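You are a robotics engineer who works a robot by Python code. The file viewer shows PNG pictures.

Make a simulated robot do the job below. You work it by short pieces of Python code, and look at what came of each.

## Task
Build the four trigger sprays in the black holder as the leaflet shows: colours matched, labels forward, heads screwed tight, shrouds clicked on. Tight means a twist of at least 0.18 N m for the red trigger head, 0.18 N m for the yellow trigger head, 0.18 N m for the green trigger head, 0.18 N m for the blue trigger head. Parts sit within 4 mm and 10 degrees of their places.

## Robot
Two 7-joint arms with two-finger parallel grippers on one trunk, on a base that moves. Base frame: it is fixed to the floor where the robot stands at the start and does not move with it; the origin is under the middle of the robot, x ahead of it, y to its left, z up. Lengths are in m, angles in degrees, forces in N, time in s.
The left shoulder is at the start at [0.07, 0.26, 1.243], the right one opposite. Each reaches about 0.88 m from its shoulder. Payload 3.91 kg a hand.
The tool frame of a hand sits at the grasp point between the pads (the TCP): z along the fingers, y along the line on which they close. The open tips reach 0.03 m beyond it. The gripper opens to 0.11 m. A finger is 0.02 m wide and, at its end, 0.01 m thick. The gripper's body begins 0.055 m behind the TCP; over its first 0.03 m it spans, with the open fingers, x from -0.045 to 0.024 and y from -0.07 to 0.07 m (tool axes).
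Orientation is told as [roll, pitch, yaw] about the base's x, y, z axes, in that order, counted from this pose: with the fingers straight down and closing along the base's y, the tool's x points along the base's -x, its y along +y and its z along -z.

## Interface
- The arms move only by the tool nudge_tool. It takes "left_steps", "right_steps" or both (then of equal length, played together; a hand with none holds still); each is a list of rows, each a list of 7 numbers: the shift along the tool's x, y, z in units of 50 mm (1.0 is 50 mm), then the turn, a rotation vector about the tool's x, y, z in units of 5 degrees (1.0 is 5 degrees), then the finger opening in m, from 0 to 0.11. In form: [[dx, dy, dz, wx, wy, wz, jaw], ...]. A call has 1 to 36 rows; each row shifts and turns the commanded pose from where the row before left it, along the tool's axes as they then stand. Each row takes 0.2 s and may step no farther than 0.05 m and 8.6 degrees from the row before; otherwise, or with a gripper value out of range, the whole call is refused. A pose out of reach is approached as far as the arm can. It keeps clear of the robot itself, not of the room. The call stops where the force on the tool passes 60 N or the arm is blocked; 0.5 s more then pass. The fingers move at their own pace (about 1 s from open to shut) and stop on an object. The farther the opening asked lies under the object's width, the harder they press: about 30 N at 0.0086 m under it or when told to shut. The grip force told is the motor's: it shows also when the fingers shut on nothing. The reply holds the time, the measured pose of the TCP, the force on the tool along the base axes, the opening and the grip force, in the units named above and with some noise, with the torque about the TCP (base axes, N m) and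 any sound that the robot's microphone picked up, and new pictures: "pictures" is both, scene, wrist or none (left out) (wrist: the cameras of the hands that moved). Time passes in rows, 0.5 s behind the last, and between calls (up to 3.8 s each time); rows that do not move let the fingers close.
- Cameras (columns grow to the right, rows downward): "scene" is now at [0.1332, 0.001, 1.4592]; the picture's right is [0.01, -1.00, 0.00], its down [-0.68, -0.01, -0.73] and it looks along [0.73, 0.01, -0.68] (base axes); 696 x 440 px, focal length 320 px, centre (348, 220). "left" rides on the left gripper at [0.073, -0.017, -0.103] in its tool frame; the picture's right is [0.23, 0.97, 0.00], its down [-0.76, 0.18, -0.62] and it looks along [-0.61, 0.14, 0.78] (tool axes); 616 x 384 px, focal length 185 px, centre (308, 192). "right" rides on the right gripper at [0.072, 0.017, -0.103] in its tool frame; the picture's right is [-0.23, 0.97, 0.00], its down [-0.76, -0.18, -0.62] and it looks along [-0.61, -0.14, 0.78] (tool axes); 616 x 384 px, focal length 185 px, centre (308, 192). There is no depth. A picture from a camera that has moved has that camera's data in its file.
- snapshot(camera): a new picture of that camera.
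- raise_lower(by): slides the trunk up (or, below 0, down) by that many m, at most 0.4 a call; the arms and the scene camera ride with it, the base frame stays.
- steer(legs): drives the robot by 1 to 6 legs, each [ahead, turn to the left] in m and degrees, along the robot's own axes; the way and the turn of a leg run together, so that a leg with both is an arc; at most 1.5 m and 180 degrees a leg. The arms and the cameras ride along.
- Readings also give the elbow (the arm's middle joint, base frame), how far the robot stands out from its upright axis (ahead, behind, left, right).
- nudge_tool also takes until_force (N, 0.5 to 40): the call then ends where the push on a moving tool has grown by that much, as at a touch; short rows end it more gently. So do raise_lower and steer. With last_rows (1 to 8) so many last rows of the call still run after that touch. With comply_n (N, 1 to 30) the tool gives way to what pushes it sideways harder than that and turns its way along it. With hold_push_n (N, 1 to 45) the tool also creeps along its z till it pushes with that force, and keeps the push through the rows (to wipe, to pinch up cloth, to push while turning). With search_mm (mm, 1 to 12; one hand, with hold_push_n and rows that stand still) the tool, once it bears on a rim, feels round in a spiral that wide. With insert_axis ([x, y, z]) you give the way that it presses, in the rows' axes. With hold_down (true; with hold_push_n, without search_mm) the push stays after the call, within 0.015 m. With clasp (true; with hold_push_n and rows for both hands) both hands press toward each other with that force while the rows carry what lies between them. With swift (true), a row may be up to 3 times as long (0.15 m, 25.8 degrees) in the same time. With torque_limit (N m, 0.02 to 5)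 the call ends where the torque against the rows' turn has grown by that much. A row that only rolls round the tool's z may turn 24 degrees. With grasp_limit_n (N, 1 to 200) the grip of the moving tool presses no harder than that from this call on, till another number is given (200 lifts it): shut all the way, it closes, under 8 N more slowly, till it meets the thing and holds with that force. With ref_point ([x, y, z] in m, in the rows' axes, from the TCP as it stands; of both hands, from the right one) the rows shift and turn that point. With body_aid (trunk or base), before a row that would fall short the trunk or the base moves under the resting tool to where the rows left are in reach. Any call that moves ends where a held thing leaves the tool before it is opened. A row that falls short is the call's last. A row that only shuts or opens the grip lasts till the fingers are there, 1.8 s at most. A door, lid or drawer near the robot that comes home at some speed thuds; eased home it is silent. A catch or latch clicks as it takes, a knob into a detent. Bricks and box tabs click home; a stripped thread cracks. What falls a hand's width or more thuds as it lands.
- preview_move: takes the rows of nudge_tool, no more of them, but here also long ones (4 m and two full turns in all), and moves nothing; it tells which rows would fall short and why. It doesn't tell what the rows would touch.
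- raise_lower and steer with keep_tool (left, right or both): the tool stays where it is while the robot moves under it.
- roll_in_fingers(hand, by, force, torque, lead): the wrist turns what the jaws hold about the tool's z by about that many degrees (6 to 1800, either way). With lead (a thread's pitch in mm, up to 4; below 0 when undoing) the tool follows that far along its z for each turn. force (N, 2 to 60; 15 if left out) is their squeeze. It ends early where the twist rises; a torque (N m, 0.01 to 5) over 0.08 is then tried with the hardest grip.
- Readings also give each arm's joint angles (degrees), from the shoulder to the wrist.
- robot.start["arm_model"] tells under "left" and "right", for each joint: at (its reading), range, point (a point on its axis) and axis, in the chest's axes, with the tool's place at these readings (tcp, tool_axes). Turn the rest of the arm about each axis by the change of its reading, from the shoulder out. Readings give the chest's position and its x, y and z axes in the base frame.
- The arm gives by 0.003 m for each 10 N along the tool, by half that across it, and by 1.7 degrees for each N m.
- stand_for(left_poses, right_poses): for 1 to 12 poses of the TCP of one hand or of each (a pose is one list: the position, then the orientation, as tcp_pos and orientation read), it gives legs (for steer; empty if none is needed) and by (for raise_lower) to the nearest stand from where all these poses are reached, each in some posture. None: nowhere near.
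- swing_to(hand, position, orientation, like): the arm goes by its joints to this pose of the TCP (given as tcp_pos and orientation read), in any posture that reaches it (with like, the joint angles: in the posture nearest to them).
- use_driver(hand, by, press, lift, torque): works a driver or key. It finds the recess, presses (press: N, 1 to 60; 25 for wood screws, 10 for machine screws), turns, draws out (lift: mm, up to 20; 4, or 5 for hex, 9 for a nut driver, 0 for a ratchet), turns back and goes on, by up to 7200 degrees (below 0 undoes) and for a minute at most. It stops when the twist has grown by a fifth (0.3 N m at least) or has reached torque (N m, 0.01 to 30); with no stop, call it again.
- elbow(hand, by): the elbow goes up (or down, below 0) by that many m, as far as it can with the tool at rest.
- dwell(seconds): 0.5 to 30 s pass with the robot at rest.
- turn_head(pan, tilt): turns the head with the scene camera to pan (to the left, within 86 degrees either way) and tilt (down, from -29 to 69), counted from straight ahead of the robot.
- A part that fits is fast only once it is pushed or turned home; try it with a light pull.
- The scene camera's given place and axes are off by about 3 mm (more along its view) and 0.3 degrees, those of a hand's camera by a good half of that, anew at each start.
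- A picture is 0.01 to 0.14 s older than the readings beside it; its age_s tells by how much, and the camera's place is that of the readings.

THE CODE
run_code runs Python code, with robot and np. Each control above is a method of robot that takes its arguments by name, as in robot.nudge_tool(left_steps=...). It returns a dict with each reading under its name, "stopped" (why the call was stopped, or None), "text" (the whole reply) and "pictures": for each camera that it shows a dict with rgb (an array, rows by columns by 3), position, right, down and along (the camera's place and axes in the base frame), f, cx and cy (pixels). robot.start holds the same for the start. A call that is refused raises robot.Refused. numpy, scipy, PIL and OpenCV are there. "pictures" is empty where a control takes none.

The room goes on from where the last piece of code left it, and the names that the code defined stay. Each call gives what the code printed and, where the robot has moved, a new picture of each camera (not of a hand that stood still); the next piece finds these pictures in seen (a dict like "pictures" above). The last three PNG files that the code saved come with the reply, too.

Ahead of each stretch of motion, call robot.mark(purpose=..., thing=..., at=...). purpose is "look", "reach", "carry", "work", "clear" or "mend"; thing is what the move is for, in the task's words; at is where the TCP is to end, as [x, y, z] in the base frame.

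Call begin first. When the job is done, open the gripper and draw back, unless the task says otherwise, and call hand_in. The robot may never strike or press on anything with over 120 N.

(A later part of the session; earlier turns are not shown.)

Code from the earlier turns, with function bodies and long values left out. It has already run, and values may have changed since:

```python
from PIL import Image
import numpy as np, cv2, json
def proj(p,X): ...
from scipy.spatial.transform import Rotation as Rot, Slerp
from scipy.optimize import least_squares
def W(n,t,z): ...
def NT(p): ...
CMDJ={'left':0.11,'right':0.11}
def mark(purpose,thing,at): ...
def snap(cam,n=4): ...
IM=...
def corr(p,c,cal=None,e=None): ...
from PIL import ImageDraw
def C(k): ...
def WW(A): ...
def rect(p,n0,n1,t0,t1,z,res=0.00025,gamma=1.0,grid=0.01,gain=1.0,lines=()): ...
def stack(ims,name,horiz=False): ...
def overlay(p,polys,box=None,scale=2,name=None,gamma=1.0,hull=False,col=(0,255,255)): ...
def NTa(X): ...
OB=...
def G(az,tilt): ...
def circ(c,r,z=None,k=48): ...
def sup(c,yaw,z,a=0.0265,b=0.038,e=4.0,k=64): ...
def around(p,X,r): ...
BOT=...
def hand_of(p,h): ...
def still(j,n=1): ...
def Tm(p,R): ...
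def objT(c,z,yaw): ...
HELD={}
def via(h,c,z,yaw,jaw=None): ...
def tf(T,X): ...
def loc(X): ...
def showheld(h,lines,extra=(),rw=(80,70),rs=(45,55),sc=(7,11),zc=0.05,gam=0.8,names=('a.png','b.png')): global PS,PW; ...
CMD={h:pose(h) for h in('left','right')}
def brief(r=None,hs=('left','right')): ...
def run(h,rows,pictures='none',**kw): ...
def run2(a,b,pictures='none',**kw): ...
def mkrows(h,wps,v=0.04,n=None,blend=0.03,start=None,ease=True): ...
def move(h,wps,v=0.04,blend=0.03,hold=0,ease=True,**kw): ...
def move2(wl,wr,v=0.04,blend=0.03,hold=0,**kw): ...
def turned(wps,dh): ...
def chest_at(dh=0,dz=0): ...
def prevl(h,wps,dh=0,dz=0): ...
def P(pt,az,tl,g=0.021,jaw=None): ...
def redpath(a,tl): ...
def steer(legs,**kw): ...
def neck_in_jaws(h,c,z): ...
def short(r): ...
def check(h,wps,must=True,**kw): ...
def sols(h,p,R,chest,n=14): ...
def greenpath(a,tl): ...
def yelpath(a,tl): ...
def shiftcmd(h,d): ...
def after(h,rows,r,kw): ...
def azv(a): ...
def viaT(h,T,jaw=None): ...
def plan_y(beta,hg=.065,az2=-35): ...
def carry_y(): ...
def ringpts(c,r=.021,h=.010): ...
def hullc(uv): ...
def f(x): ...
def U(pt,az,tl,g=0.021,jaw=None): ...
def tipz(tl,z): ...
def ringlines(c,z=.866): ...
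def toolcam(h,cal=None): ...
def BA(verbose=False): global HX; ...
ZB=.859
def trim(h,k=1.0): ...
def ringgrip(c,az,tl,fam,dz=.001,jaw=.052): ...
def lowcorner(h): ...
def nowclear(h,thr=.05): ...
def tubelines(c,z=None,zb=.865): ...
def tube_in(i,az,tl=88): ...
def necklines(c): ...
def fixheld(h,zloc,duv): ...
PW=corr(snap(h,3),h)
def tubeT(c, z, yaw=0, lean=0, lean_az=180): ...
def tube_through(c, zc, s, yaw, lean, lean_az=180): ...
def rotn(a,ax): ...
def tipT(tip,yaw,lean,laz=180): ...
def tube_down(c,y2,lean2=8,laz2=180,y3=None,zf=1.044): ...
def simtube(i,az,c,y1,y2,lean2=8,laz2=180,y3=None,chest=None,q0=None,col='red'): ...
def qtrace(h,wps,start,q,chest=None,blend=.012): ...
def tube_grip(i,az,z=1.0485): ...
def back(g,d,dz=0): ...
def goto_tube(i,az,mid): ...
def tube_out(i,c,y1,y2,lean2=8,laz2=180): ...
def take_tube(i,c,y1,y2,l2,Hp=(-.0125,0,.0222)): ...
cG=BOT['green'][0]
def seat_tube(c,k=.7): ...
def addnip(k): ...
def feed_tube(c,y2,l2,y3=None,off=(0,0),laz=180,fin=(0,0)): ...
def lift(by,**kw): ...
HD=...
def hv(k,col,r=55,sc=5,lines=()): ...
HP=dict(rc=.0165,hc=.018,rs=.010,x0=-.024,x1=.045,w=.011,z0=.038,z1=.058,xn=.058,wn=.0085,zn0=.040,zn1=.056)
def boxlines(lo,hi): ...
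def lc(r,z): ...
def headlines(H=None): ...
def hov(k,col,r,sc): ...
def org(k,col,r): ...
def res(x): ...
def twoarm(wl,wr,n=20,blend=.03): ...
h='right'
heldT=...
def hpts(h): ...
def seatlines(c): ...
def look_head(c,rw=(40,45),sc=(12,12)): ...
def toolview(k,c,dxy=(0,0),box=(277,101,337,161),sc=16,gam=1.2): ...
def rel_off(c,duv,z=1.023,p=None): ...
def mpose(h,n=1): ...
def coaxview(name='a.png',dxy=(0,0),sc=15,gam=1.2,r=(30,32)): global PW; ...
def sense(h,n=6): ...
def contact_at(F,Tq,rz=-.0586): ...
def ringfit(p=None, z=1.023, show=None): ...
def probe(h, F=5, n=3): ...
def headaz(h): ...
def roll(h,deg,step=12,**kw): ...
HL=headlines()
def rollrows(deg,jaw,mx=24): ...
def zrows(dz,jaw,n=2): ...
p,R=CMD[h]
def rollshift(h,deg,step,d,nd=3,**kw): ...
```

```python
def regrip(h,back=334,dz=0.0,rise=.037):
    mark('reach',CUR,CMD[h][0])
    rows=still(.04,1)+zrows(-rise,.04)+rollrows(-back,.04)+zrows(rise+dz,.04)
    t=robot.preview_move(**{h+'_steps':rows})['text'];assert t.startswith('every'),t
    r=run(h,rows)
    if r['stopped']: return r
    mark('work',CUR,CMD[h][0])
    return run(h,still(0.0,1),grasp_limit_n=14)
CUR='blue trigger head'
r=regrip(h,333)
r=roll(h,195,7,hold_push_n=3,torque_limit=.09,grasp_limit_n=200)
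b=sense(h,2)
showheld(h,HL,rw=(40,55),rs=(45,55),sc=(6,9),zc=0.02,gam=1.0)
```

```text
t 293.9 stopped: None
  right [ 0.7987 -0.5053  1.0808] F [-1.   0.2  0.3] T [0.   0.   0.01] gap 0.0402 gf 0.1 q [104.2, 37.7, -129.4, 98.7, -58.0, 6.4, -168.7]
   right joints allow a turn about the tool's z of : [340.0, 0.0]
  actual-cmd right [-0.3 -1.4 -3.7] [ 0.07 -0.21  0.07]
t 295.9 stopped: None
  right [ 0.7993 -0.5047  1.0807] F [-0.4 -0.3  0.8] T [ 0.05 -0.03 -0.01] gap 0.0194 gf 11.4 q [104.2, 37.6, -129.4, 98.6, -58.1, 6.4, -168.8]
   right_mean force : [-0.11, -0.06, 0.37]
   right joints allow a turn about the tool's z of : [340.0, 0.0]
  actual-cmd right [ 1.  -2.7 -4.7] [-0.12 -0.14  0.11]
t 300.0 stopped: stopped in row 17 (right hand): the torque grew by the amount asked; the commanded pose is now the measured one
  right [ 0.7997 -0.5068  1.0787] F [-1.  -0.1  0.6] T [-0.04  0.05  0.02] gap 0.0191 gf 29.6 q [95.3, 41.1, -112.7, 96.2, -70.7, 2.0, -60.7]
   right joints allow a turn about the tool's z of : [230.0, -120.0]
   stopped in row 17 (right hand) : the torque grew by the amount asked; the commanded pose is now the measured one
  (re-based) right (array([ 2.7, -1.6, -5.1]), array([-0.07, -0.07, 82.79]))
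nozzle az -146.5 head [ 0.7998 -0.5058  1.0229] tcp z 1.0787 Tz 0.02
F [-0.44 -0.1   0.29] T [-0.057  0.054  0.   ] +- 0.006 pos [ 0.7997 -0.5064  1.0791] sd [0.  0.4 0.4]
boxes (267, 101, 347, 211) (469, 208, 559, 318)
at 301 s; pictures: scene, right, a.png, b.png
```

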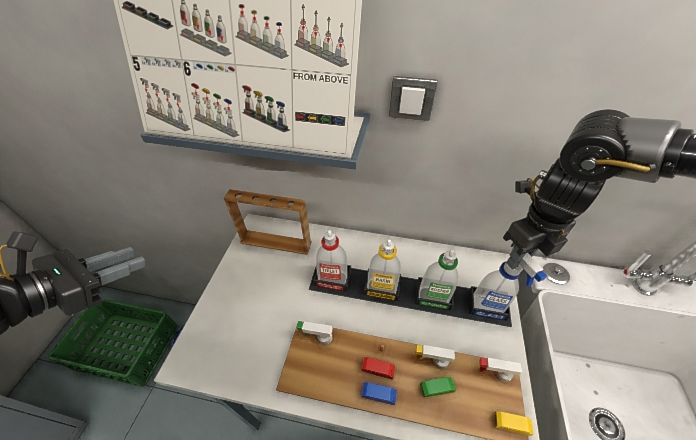

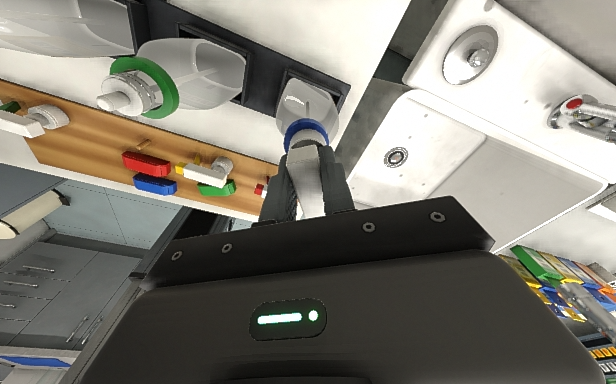

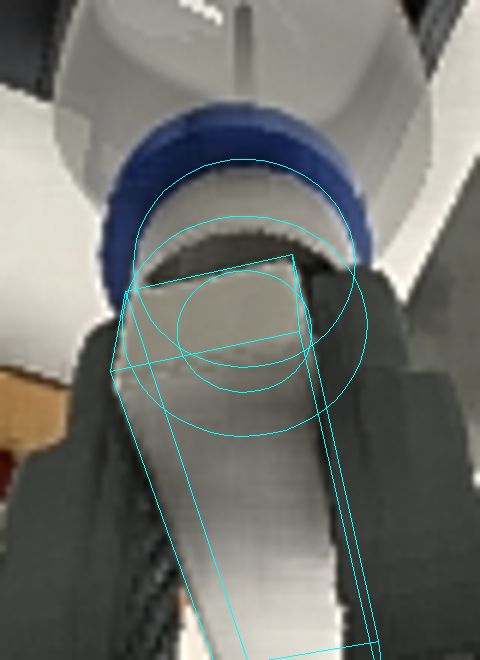

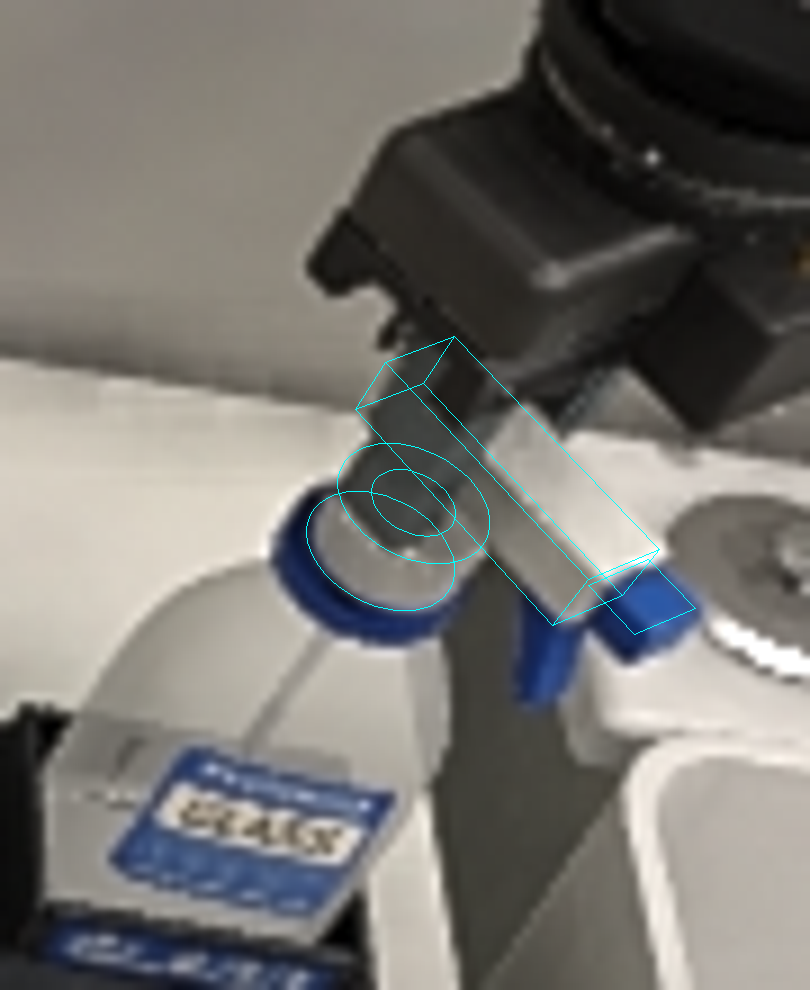

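```python
r=roll(h,8,2,torque_limit=.2)
b=sense(h,3)
```

```text
t 302.5 stopped: None
  right [ 0.7996 -0.5071  1.0788] F [-0.7 -0.4  0.3] T [0.02 0.02 0.16] gap 0.0191 gf 30.7 q [94.7, 41.5, -111.6, 96.0, -71.3, 1.9, -53.4]
   right joints allow a turn about the tool's z of : [220.0, -130.0]
  actual-cmd right [-1.8 -0.6  0.8] [0.2  0.22 0.05]
nozzle az -154.4 head [ 0.7978 -0.5062  1.0238] tcp z 1.0788 Tz 0.16
F [-0.25  0.17  0.25] T [-0.001 -0.003  0.087] +- 0.01 pos [ 0.7988 -0.5068  1.0795] sd [0.7 0.1 0.7]
at 304 s; pictures: scene, right
```

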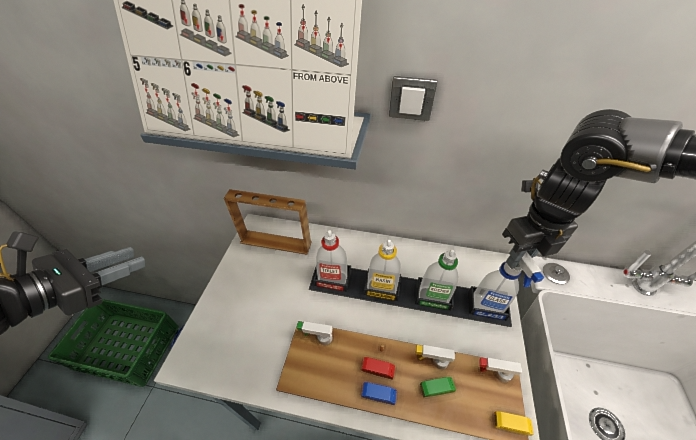

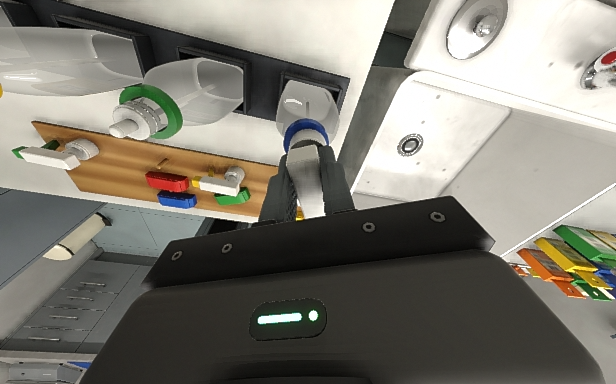

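```python
b=sense(h,2);t0=b[1][2]
r=roll(h,40,2,torque_limit=round(.23-t0,3))
print(r['right_torque'])
b=sense(h,2)
showheld(h,HL,rw=(40,55),rs=(45,55),sc=(6,9),zc=0.02,gam=1.0)
```

```text
F [-0.14  0.16  0.1 ] T [-0.001 -0.005  0.085] +- 0.005 pos [ 0.7988 -0.5067  1.0795] sd [0.7 0.1 0.7]
t 306.0 stopped: stopped in row 3 (right hand): the torque grew by the amount asked; the commanded pose is now the measured one
  right [ 0.7986 -0.5056  1.0807] F [-0.   0.2  1.1] T [ 0.02 -0.01 -0.02] gap 0.0191 gf 29.9 q [94.4, 41.6, -111.1, 96.2, -71.7, 1.5, -50.6]
   right joints allow a turn about the tool's z of : [220.0, -130.0]
   stopped in row 3 (right hand) : the torque grew by the amount asked; the commanded pose is now the measured one
  (on the line) actual-cmd right [-1.   0.3  1.3] [ 0.05  0.04 -0.04]
nozzle az -157.0 head [ 0.7988 -0.5055  1.0243] tcp z 1.0807 Tz -0.02
[0.02, 0.0, -0.02]
F [-0.03 -0.28 -0.15] T [-0.047 -0.001 -0.005] +- 0.008 pos [ 0.7988 -0.5056  1.0808] sd [0.2 0.  0.1]
boxes (267, 101, 347, 211) (469, 208, 559, 318)
at 307 s; pictures: scene, a.png, b.png
```

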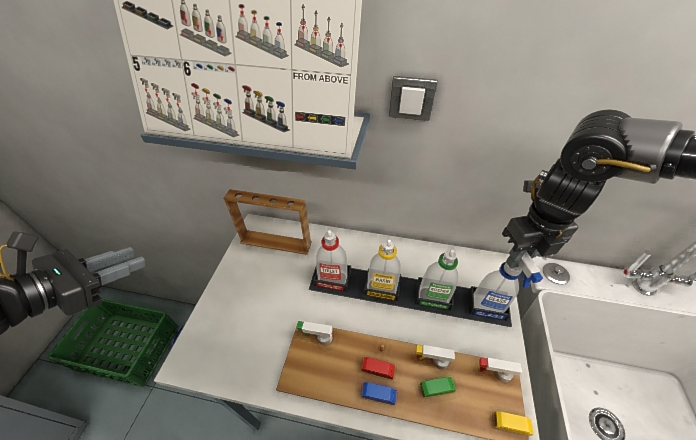

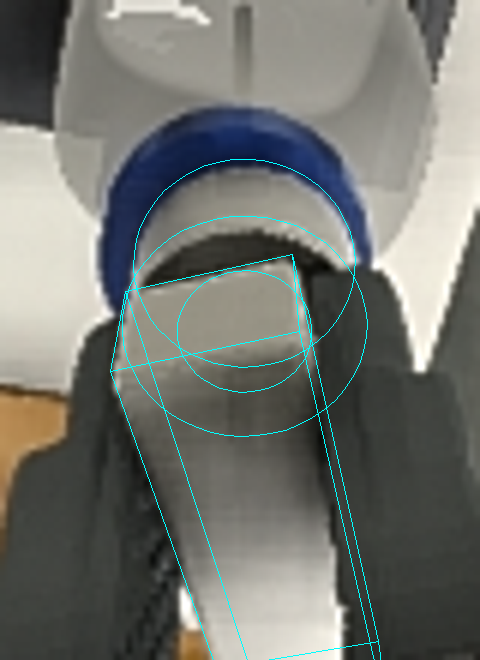

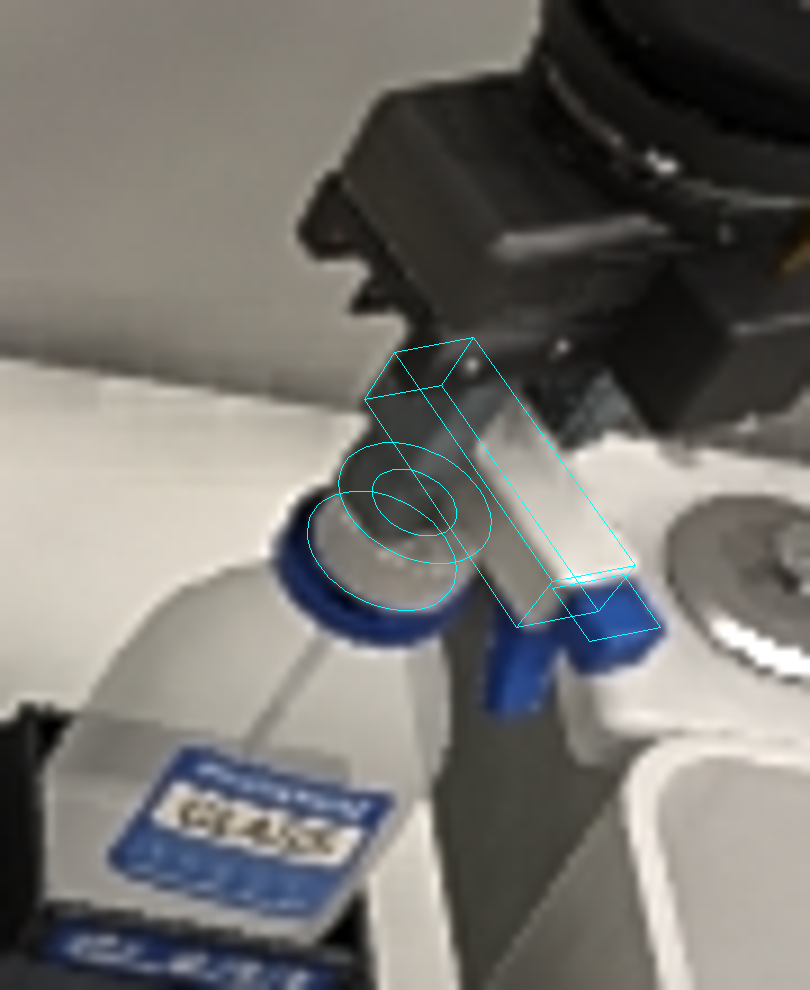

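```python
r=roll(h,14,1.5,torque_limit=.27)
def bottle_yaw(c,p=None,name='c.png'):
    p=p or corr(snap(h,4),h);L=[]
    for yw,zz in((180,.8555),): L+=[sup(c,yw,.886)]
    im=rect(p,c[0]-.05,c[0]+.05,c[1]-.06,c[1]+.06,.885,res=.00015,gamma=.7);im.save(name)
IM['R43']=(snap('right',5),'right');IM['S43']=(snap('scene',5),'scene')
p=C('S43');overlay(p,[],(410,220,560,340),7,'a.png',.8)
```

```text
t 308.3 stopped: stopped in row 4 (right hand): the torque grew by the amount asked; the commanded pose is now the measured one
  right [ 0.7983 -0.5053  1.0806] F [0.4 0.4 0.9] T [0.02 0.   0.01] gap 0.0191 gf 30.6 q [94.1, 41.7, -110.5, 96.4, -72.0, 1.2, -46.9]
   right joints allow a turn about the tool's z of : [220.0, -130.0]
   stopped in row 4 (right hand) : the torque grew by the amount asked; the commanded pose is now the measured one
  (on the line) actual-cmd right [-2.2  1.   0. ] [-0.07 -0.15  0.  ]
nozzle az -160.7 head [ 0.7978 -0.5048  1.023 ] tcp z 1.0806 Tz 0.01
at 308 s; pictures: scene, right, a.png
```

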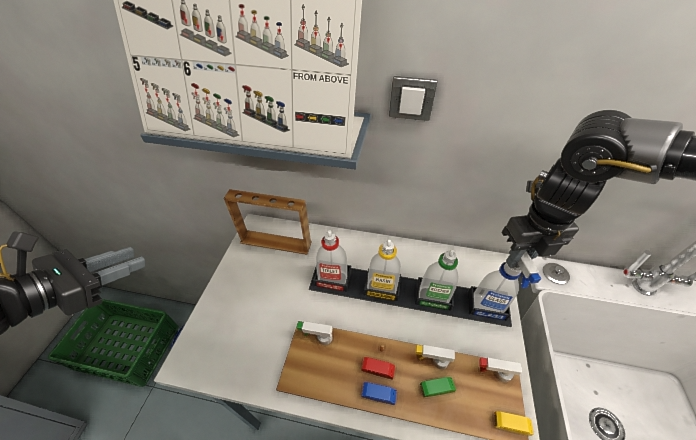

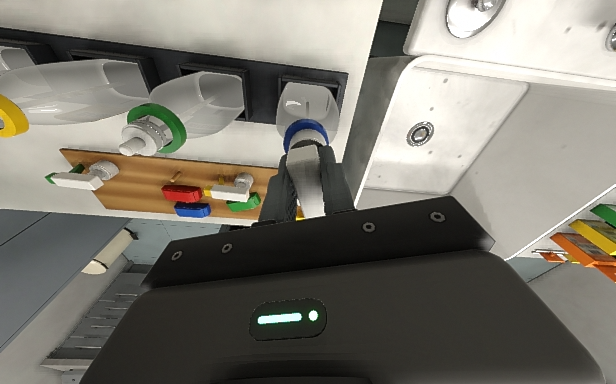

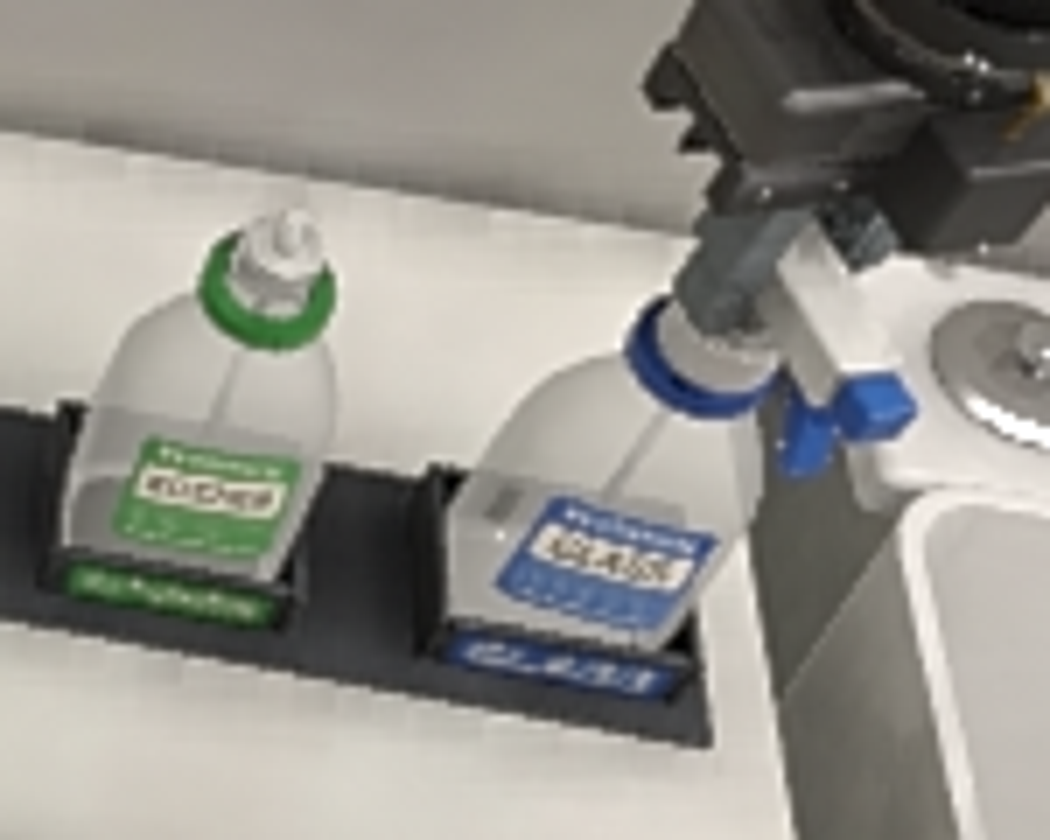

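```python
def headT(c,z,yaw,lean=0):
    T=objT(c,z,yaw);T[:3,:3]=T[:3,:3]@Rot.from_euler('y',lean,degrees=True).as_matrix();return T
HP.update(rc=.0166);HL=headlines()
H0=Tm(np.array([0,0,.0575]),np.diag([-1.,1,-1]))
def headgrip(c,yaw=90,lean=3.5,up=0,jaw=.032,H=None):
    T=headT(c,ZB+.001,yaw,lean)@np.linalg.inv(H0 if H is None else H);return (T[:3,3]+[0,0,up],T[:3,:3],jaw)
def sethead(k,yaw):
    c=BOT[k][0];X=NTa(tf(objT(c,1.024,yaw),np.array([[-.019,-.011,0],[.06,.011,0],[-.019,.011,0],[.06,-.011,0]])))
    OB['top_'+k]=(np.r_[X.min(0)[:2],1.02],np.r_[X.max(0)[:2],1.083]);OB.pop('nip_'+k,None)
BOT['blue']=(np.array([.7984,-.5052]),180,.8555);sethead('blue',-157)
p,R=CMD[h]
R2=Rot.from_euler('z',4,degrees=True).as_matrix()@R
pre=headgrip(HD['green'],up=.036,jaw=.04)
wps=[(p+[0,0,.045],R2,.04),(W(.72,-.40,1.14),G(-15,0),.04),(W(.64,-.18,1.04),G(-75,2),.04),(pre[0]+[0,0,.03],pre[1],.04),pre]
CMDJ[h]=.04;check(h,wps,skip=('top_blue',));CMDJ[h]=0.0
r=run(h,[[0,0,0,0,0,-.4,0.0]]*2)
mark('clear',CUR,p+[0,0,.045])
r=run(h,still(.04,1))
CUR='green trigger head';mark('reach',CUR,headgrip(HD['green'])[0])
r=move(h,wps,v=.045,hold=1)
IM['R44']=(snap('right',5),'right');IM['S44']=(snap('scene',5),'scene')
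T=headT(HD['green'],ZB+.001,90,3.5);L=[tf(T,x) for x in HL]
p=C('R44');overlay(p,L,(263,100,353,220),8,'a.png',.9)
p=C('S44');overlay(p,[tf(objT(BOT['blue'][0],1.024,-157),x) for x in HL],(410,220,560,340),7,'b.png',.8)
```

```text
near: {'head_green': (11, 'f1', 1.0), 'rng_blue': (27, 'f1', 0.0), 'bot_blue': (9, 'f2', 0.0)} ikerr 0.0 q [  74.  -16. -109.   70.  -75.  -10.   96.]
   every row is in reach
t 309.2 stopped: None
  right [ 0.7973 -0.5049  1.0796] F [-0.4  0.   0. ] T [ 0.01  0.04 -0.02] gap 0.0191 gf 30.1 q [96.9, 40.9, -115.0, 97.0, -69.2, 2.8, -49.8]
   right joints allow a turn about the tool's z of : [220.0, -130.0]
  actual-cmd right [-2.8  0.3  1.2] [-0.07  0.08 -0.01]
t 310.0 stopped: None
  right [ 0.7975 -0.5049  1.0794] F [-1.  -0.5 -0.4] T [-0.   -0.01  0.01] gap 0.0402 gf 0.0 q [96.8, 40.9, -114.9, 96.9, -69.2, 2.8, -49.8]
   right_mean force : [0.19, 0.02, 0.22]
   right joints allow a turn about the tool's z of : [220.0, -130.0]
  actual-cmd right [-2.6  0.2  0.9] [-0.05  0.11 -0.01]
t 314.1 stopped: None
  right [ 0.6338 -0.1164  0.9518] F [-1.   0.2 -0.6] T [-0.02  0.01  0.02] gap 0.0402 gf 0.0 q [78.0, -18.0, -116.6, 72.4, -68.3, -3.4, 100.5]
   right joints allow a turn about the tool's z of : [80.0, -280.0]
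  actual-cmd right [-2.1 -1.1 -0.1] [ 0.03  0.1  -0.11]
at 314 s; pictures: scene, right, a.png, b.png
```

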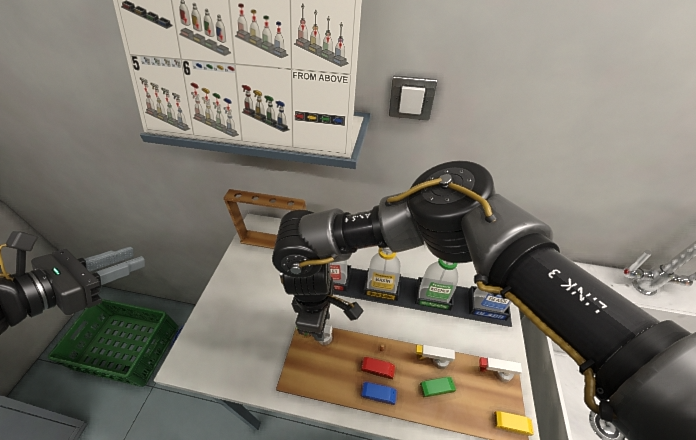

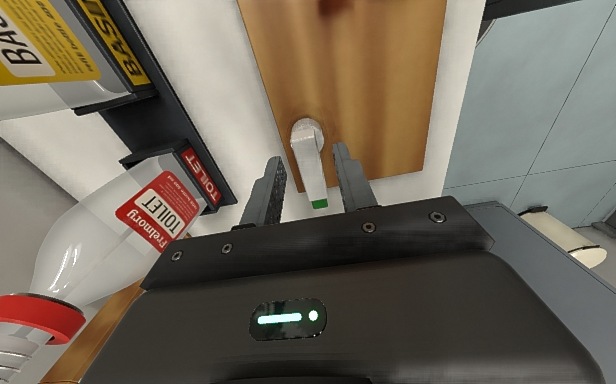

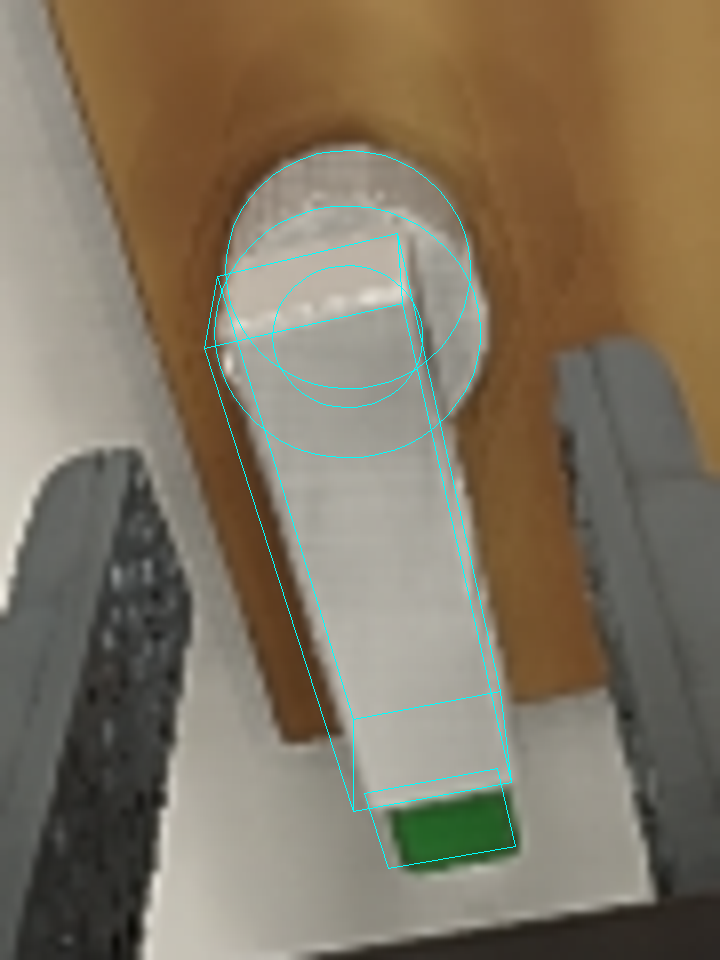

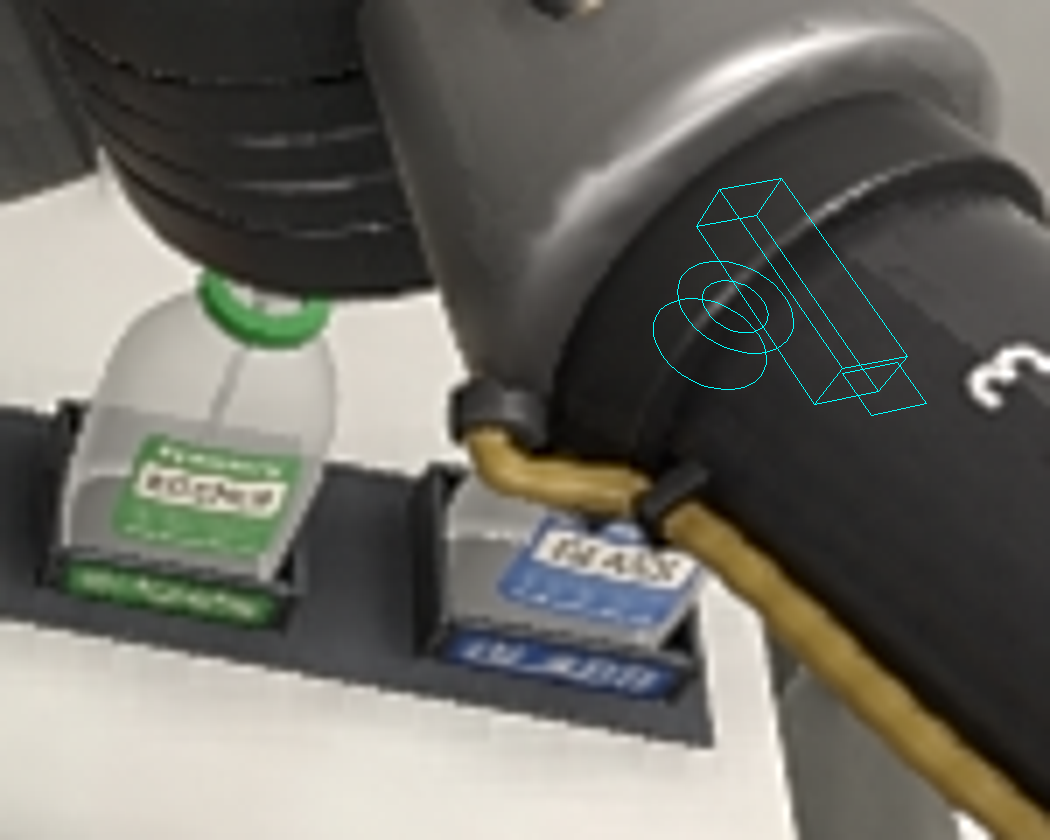

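```python
g=headgrip(HD['green']+[.001,0],jaw=.032)
r=move(h,[(g[0]+g[1]@[0,0,-.022],g[1],.033),g],v=.014,blend=0,ease=False)
r=run(h,still(0.0,1),grasp_limit_n=200)
HELD[h]=H0.copy()
for k in('head_green','col_green'): OB.pop(k,None)
IM['R45']=(snap('right',6),'right')
def inhand(k,H=None,box=(277,118,337,178),sc=8,gam=1.0):
    p=C(k);T=Tm(*hand_of(IM[k][0],'right'))@(HELD['right'] if H is None else H)
    return overlay(p,[tf(T,x) for x in HL[:2]+HL[3:]],box,sc,None,gam)
stack([inhand('R45'),inhand('R41'),inhand('R35')],'a.png',True)
print(NT(heldT(h)[:3,3]),NT(heldT(h)[:3,2]))
def feat(k):
    p=C(k);f=p['f32'].mean(2);from scipy.ndimage import map_coordinates
    T=Tm(*hand_of(IM[k][0],'right'))@H0;u0=proj(p,tf(T,[-.0185,0,.045]))[0];v=np.arange(120,172,.5)
    return v,np.mean([map_coordinates(f,[v-.5+(-.2*du if 1 else 0)*(v>143),np.full(len(v),u0+du-.5)],order=1) for du in(-3,-1.5,0,1.5,3)],0)
im=Image.new('RGB',(1100,500),'white');d_=ImageDraw.Draw(im)
for k,cl in(('R45','green'),('R41','blue'),('R35','red'),('R43','black')):
    v,y=feat(k);d_.line([((a-120)*20+20,490-b*1.9) for a,b in zip(v,y)],fill=cl,width=2)
for a in range(120,172,2): d_.line([((a-120)*20+20,490),((a-120)*20+20,480)],fill='gray');d_.text(((a-120)*20+12,468),str(a),fill='gray')
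im.save('b.png')
```

```text
t 315.0 stopped: None
  right [ 0.6343 -0.116   0.9162] F [ 0.4 -0.2 -0.1] T [ 0.   -0.02  0.  ] gap 0.0322 gf 0.1 q [72.7, -18.8, -118.0, 65.3, -66.7, -5.5, 95.2]
   right joints allow a turn about the tool's z of : [90.0, -270.0]
  actual-cmd right [-3.6 -1.2 -0.3] [-0.05  0.22  0.16]
t 315.8 stopped: None
  right [ 0.6342 -0.1158  0.9169] F [-0.4 -0.2 -0.6] T [0.   0.04 0.  ] gap 0.0192 gf 29.8 q [72.8, -18.9, -118.0, 65.4, -66.7, -5.5, 95.3]
   right_mean force : [-0.19, 0.05, -0.35]
   right joints allow a turn about the tool's z of : [90.0, -270.0]
  actual-cmd right [-2.5 -0.6 -0.2] [-0.12  0.25  0.03]
[ 0.6335 -0.1199  0.8598] [0.0043 0.0631 0.998 ]
at 316 s; pictures: scene, right, a.png, b.png
```

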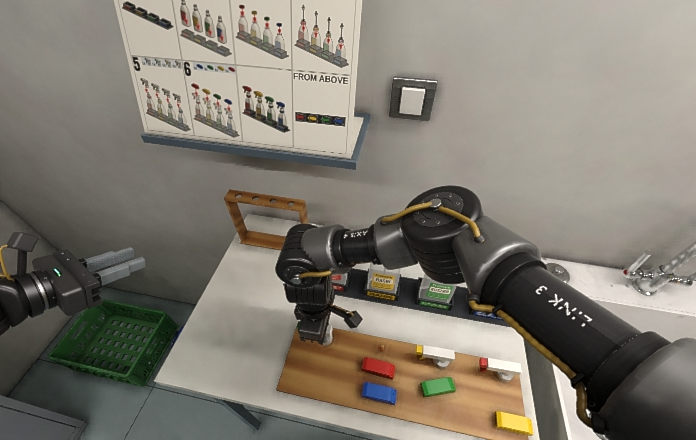

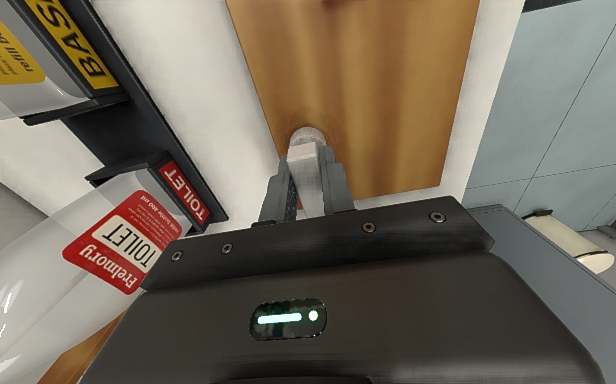

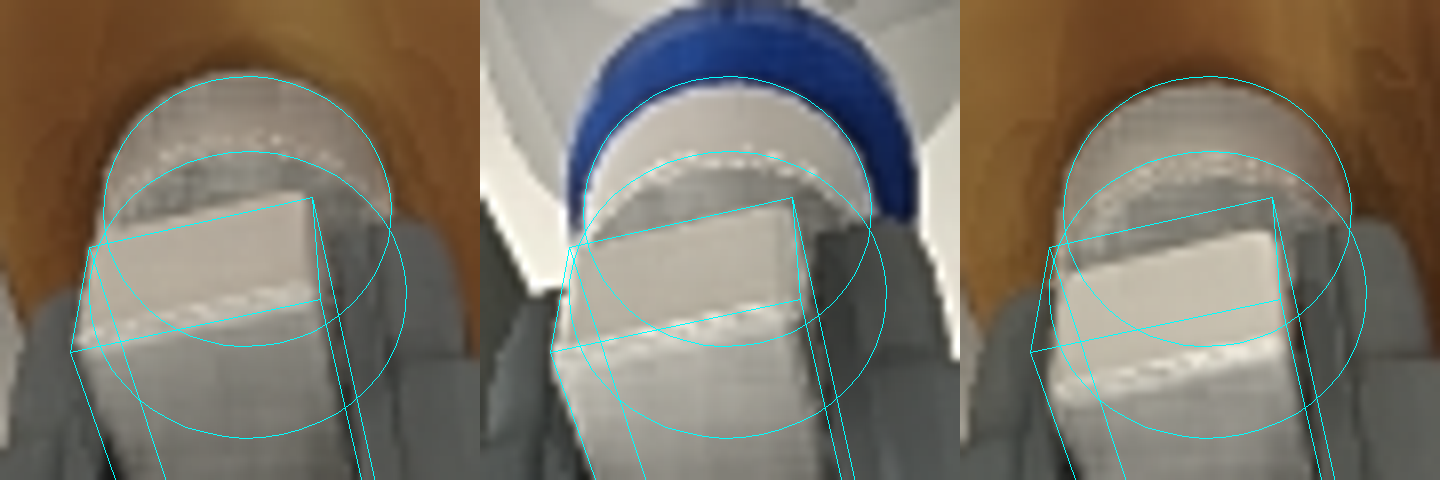

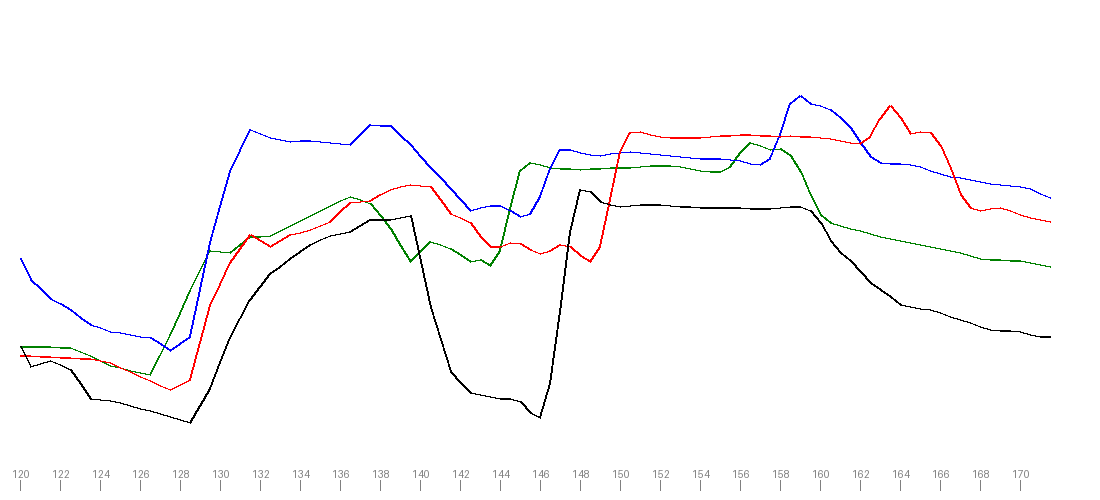

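```python
HELD[h]=Tm(np.array([.0008,-.0002,.0572]),np.diag([-1.,1,-1]))
cg_=NT(heldT(h)[:3,3])[:2]
wps=[viaT(h,headT(cg_+[0,.001],.895,90,3.5)),via(h,cg_+[.01,-.02],.99,100),via(h,(.70,-.27),1.075,125),via(h,(.78,-.36),1.09,148),via(h,cG,1.083,152),via(h,cG,1.066,152)]
check(h,wps,held=hpts(h),skip=('board',))
mark('carry',CUR,via(h,cG,1.031,152)[0])
r=move(h,wps,v=.045,hold=2)
def hover_view(c,name='a.png',sc=16,r=(28,30)):
    global PW
    PW=corr(snap(h,10),h);T=heldT(h);c0=NT(T[:3,3])[:2];print('head',NT(T[:3,3]),'axis',NT(T[:3,2]),'model neck',c)
    box=around(PW,W(*c0,1.04),r);f=PW['f32'];g=f[box[1]:box[3],box[0]:box[2]].mean(2);lo,hi=np.percentile(g,[15,90])
    q=dict(PW);q['f32']=np.clip((f-lo)*230/(hi-lo),0,255)
    a=overlay(q,[],box,sc,None,1.0);b=overlay(q,[tf(T,HL[0]),circ(c0,.012,1.043),circ(c0,.0125,1.034)],box,sc,None,1.0);stack([a,b],name,True);print(box)
hover_view(cG,sc=12)
```

```text
near: {'table': (9, 'held', 0.0), 'nip_green': (13, 'held', 1.0), 'bot_green': (26, 'held', 1.0)} ikerr 0.0 q [ 101.   24. -114.   96.  -69.    8.   17.]
   every row is in reach
t 318.8 stopped: None
  right [ 0.7952 -0.3701  1.125 ] F [-0.2  0.1  0.5] T [-0.02 -0.   -0.02] gap 0.0192 gf 29.8 q [103.4, 23.0, -117.6, 96.2, -66.6, 10.1, 18.4]
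   right_mean force : [0.06, 0.35, -0.42]
   right joints allow a turn about the tool's z of : [150.0, -200.0]
  actual-cmd right [-2.2  1.2  1.5] [-0.06  0.03 -0.07]
head [ 0.7959 -0.3714  1.0675] axis [0.0006 0.0011 1.    ] model neck [ 0.7981 -0.3725]
(279, 103, 335, 163)
at 319 s; pictures: scene, right, a.png
```

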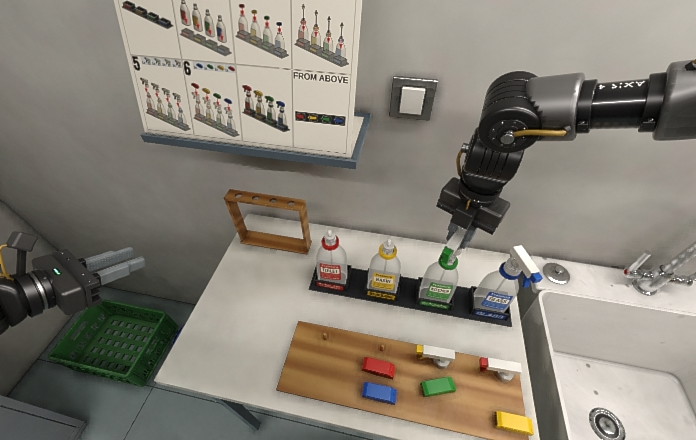

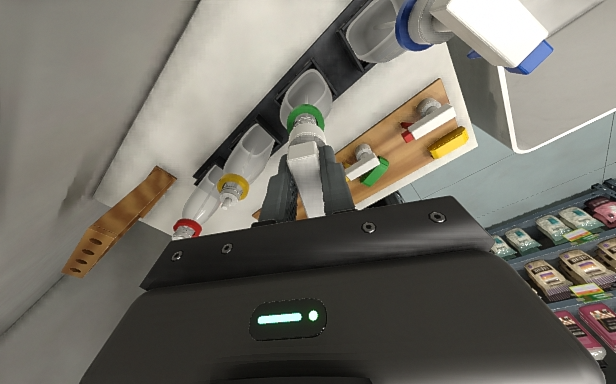

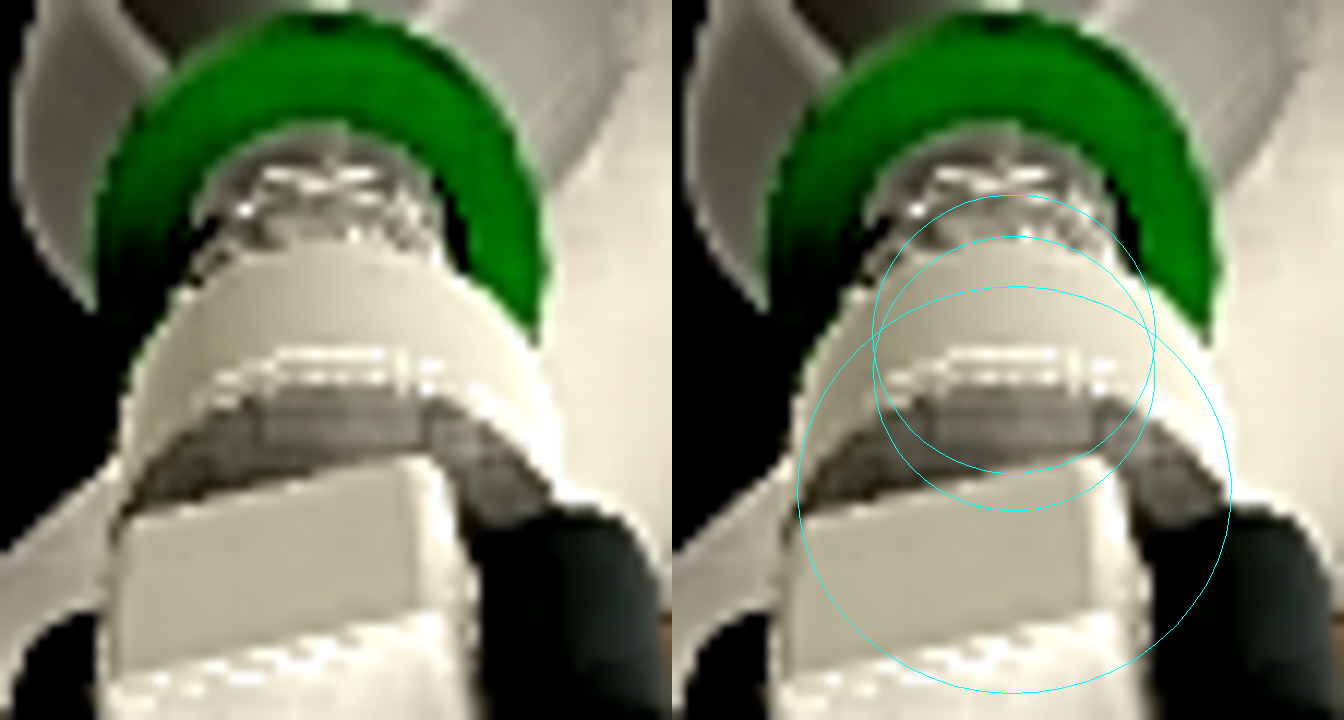

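```python
def neck_view(c,sc=20,lo=60,hi=235,name='a.png',r=(22,20)):
    box=around(PW,W(*c,1.036)+.008*(PW['position']-W(*c,PW['position'][2]))/.073,r);q=dict(PW);q['f32']=np.clip((PW['f32']-lo)*255/(hi-lo),0,255)
    a=overlay(q,[],box,sc,None,1.3);b=overlay(q,[circ(c,.012,1.043),circ(c,.0128,1.0325),circ(c,.021,1.023)],box,sc,None,1.3);a.save(name);b.save('b.png');print(box)
neck_view(cG)
IM['R46']=(snap('right',6),'right')
ims=[]
for k in('R41','R43','L35'):
    p=C(k);X=W(*cG,1.04);r_=int(.028*p['f']/((X-p['position'])@p['along']));ims.append(overlay(p,[circ(cG,.012,1.043),circ(cG,.004,1.059),circ(cG,.021,1.023)],around(p,X,r_),220/r_,None,1.2))
stack(ims,'c.png',True)
```

```text
(284, 102, 328, 142)
at 319 s; pictures: a.png, b.png, c.png
```

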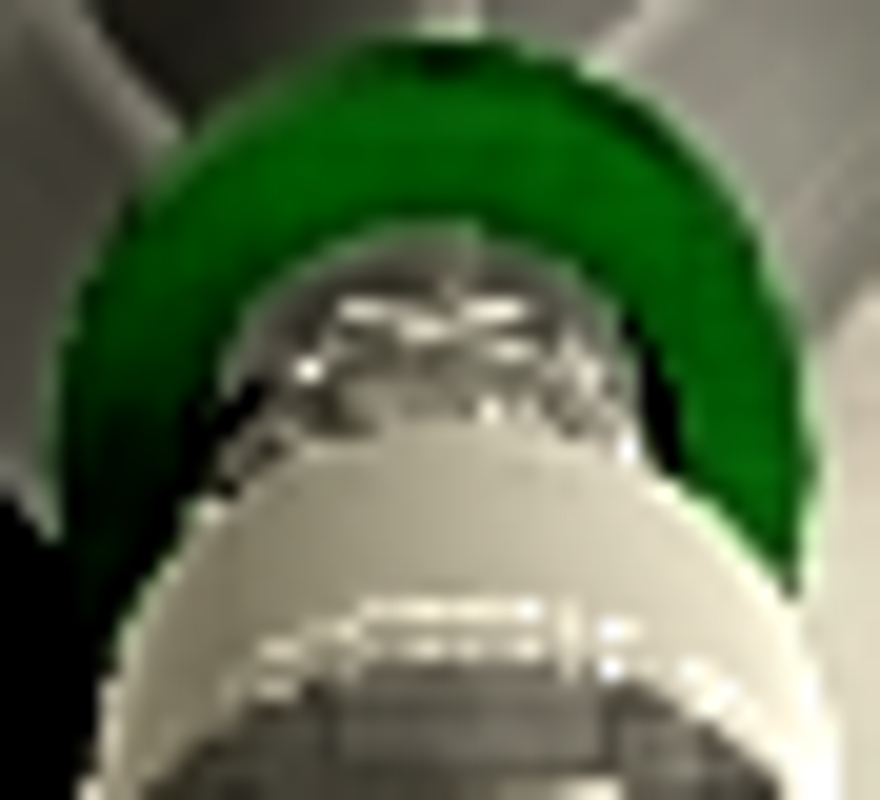

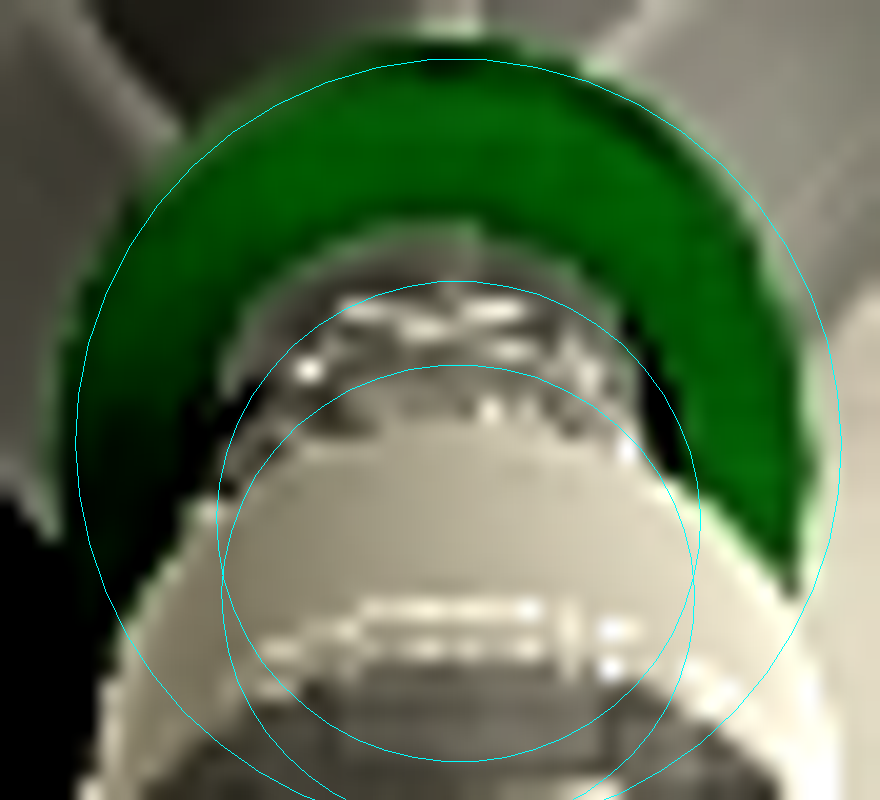

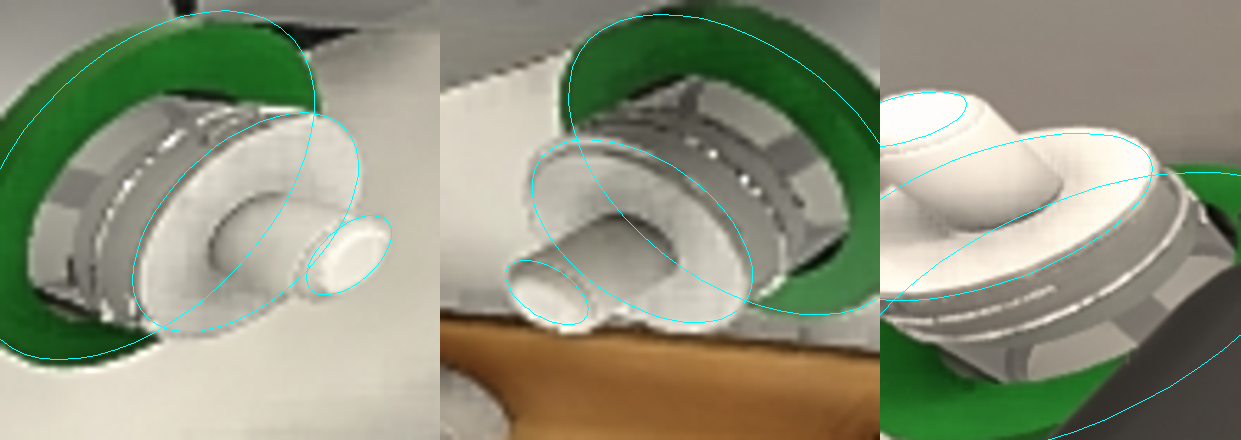

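```python
def ringpos(p,c0,z=1.023):
    # ring centre (table frame, by this picture's pose) from its outer outline on the camera's side; fixed radius
    from scipy.ndimage import map_coordinates
    f=p['f32'];chroma=f.max(2)-f.min(2);sat=chroma/(f.mean(2)+25)
    cam=NT(p['position'])[:2]-c0;a0=np.arctan2(cam[1],cam[0]);pts=[]
    for a in a0+np.radians(np.arange(-90,91,4)):
        rr=np.arange(.016,.031,.0001);uv=proj(p,WW(np.c_[c0[0]+rr*np.cos(a),c0[1]+rr*np.sin(a),np.full(len(rr),z)]))-.5
        s=map_coordinates(sat,[uv[:,1],uv[:,0]],order=1);hi=s[:70].max();lo=np.median(s[-20:])
        if hi-lo<.15: continue
        i=np.where(s>(hi+lo)/2)[0].max()
        if i<len(rr)-3: pts.append(uv[i]+.5)
    pts=np.array(pts);aa=np.linspace(0,2*np.pi,361)
    def res(d):
        U_=np.vstack([proj(p,WW(np.c_[c0[0]+d[0]+.0208*np.cos(aa),c0[1]+d[1]+.0208*np.sin(aa),np.full(361,zz)])) for zz in(z,z-.0075)]).astype(np.float32)
        H_=cv2.convexHull(U_);return np.array([cv2.pointPolygonTest(H_,(float(u),float(v)),True) for u,v in pts])
    s=least_squares(res,[0,0],x_scale=.001,jac=lambda d:np.array([(res(d+e)-res(d-e))/.0004 for e in np.eye(2)*.0002]).T,loss='soft_l1',f_scale=.3)
    return c0+s.x
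d=rel_off(cG,(-1.2,.4),1.043)
neck=NT(heldT(h)[:3,3])[:2]+d;ecc=ringpos(PW,neck)-neck;print('ring ecc',np.round(ecc*1000,1))
def off_by_ring(c,ecc):
    global PW
    PW=corr(snap(h,5),h);T=heldT(h);e=NT(T[:3,3]);d=ringpos(PW,np.array(c)+ecc)-ecc-e[:2];print('head',e,'neck - head mm',np.round(d*1000,1));return d
p,R=CMD[h];k=.7
r=move(h,[(p+W(k*d[0],k*d[1],-.008),R,0.0),(p+W(k*d[0],k*d[1],-.0195),R,0.0)],v=.006,blend=0,hold=1)
d=off_by_ring(cG,ecc)
```

```text
neck at [ 0.7986 -0.3713  1.043 ] head at [ 0.7959 -0.3714  1.0675] d mm [2.7 0.1]
ring ecc [-1.1  1.1]
t 320.1 stopped: None
  right [ 0.7965 -0.3719  1.1044] F [ 0.5 -0.4 -0.8] T [ 0.02  0.02 -0.02] gap 0.0192 gf 29.9 q [101.2, 22.6, -118.2, 94.6, -65.4, 8.6, 17.4]
   right joints allow a turn about the tool's z of : [160.0, -200.0]
  actual-cmd right [-1.7 -1.3  2.6] [-0.08  0.19 -0.09]
head [ 0.7981 -0.3739  1.0491] neck - head mm [-0.9  1.3]
at 320 s; pictures: scene, right
```

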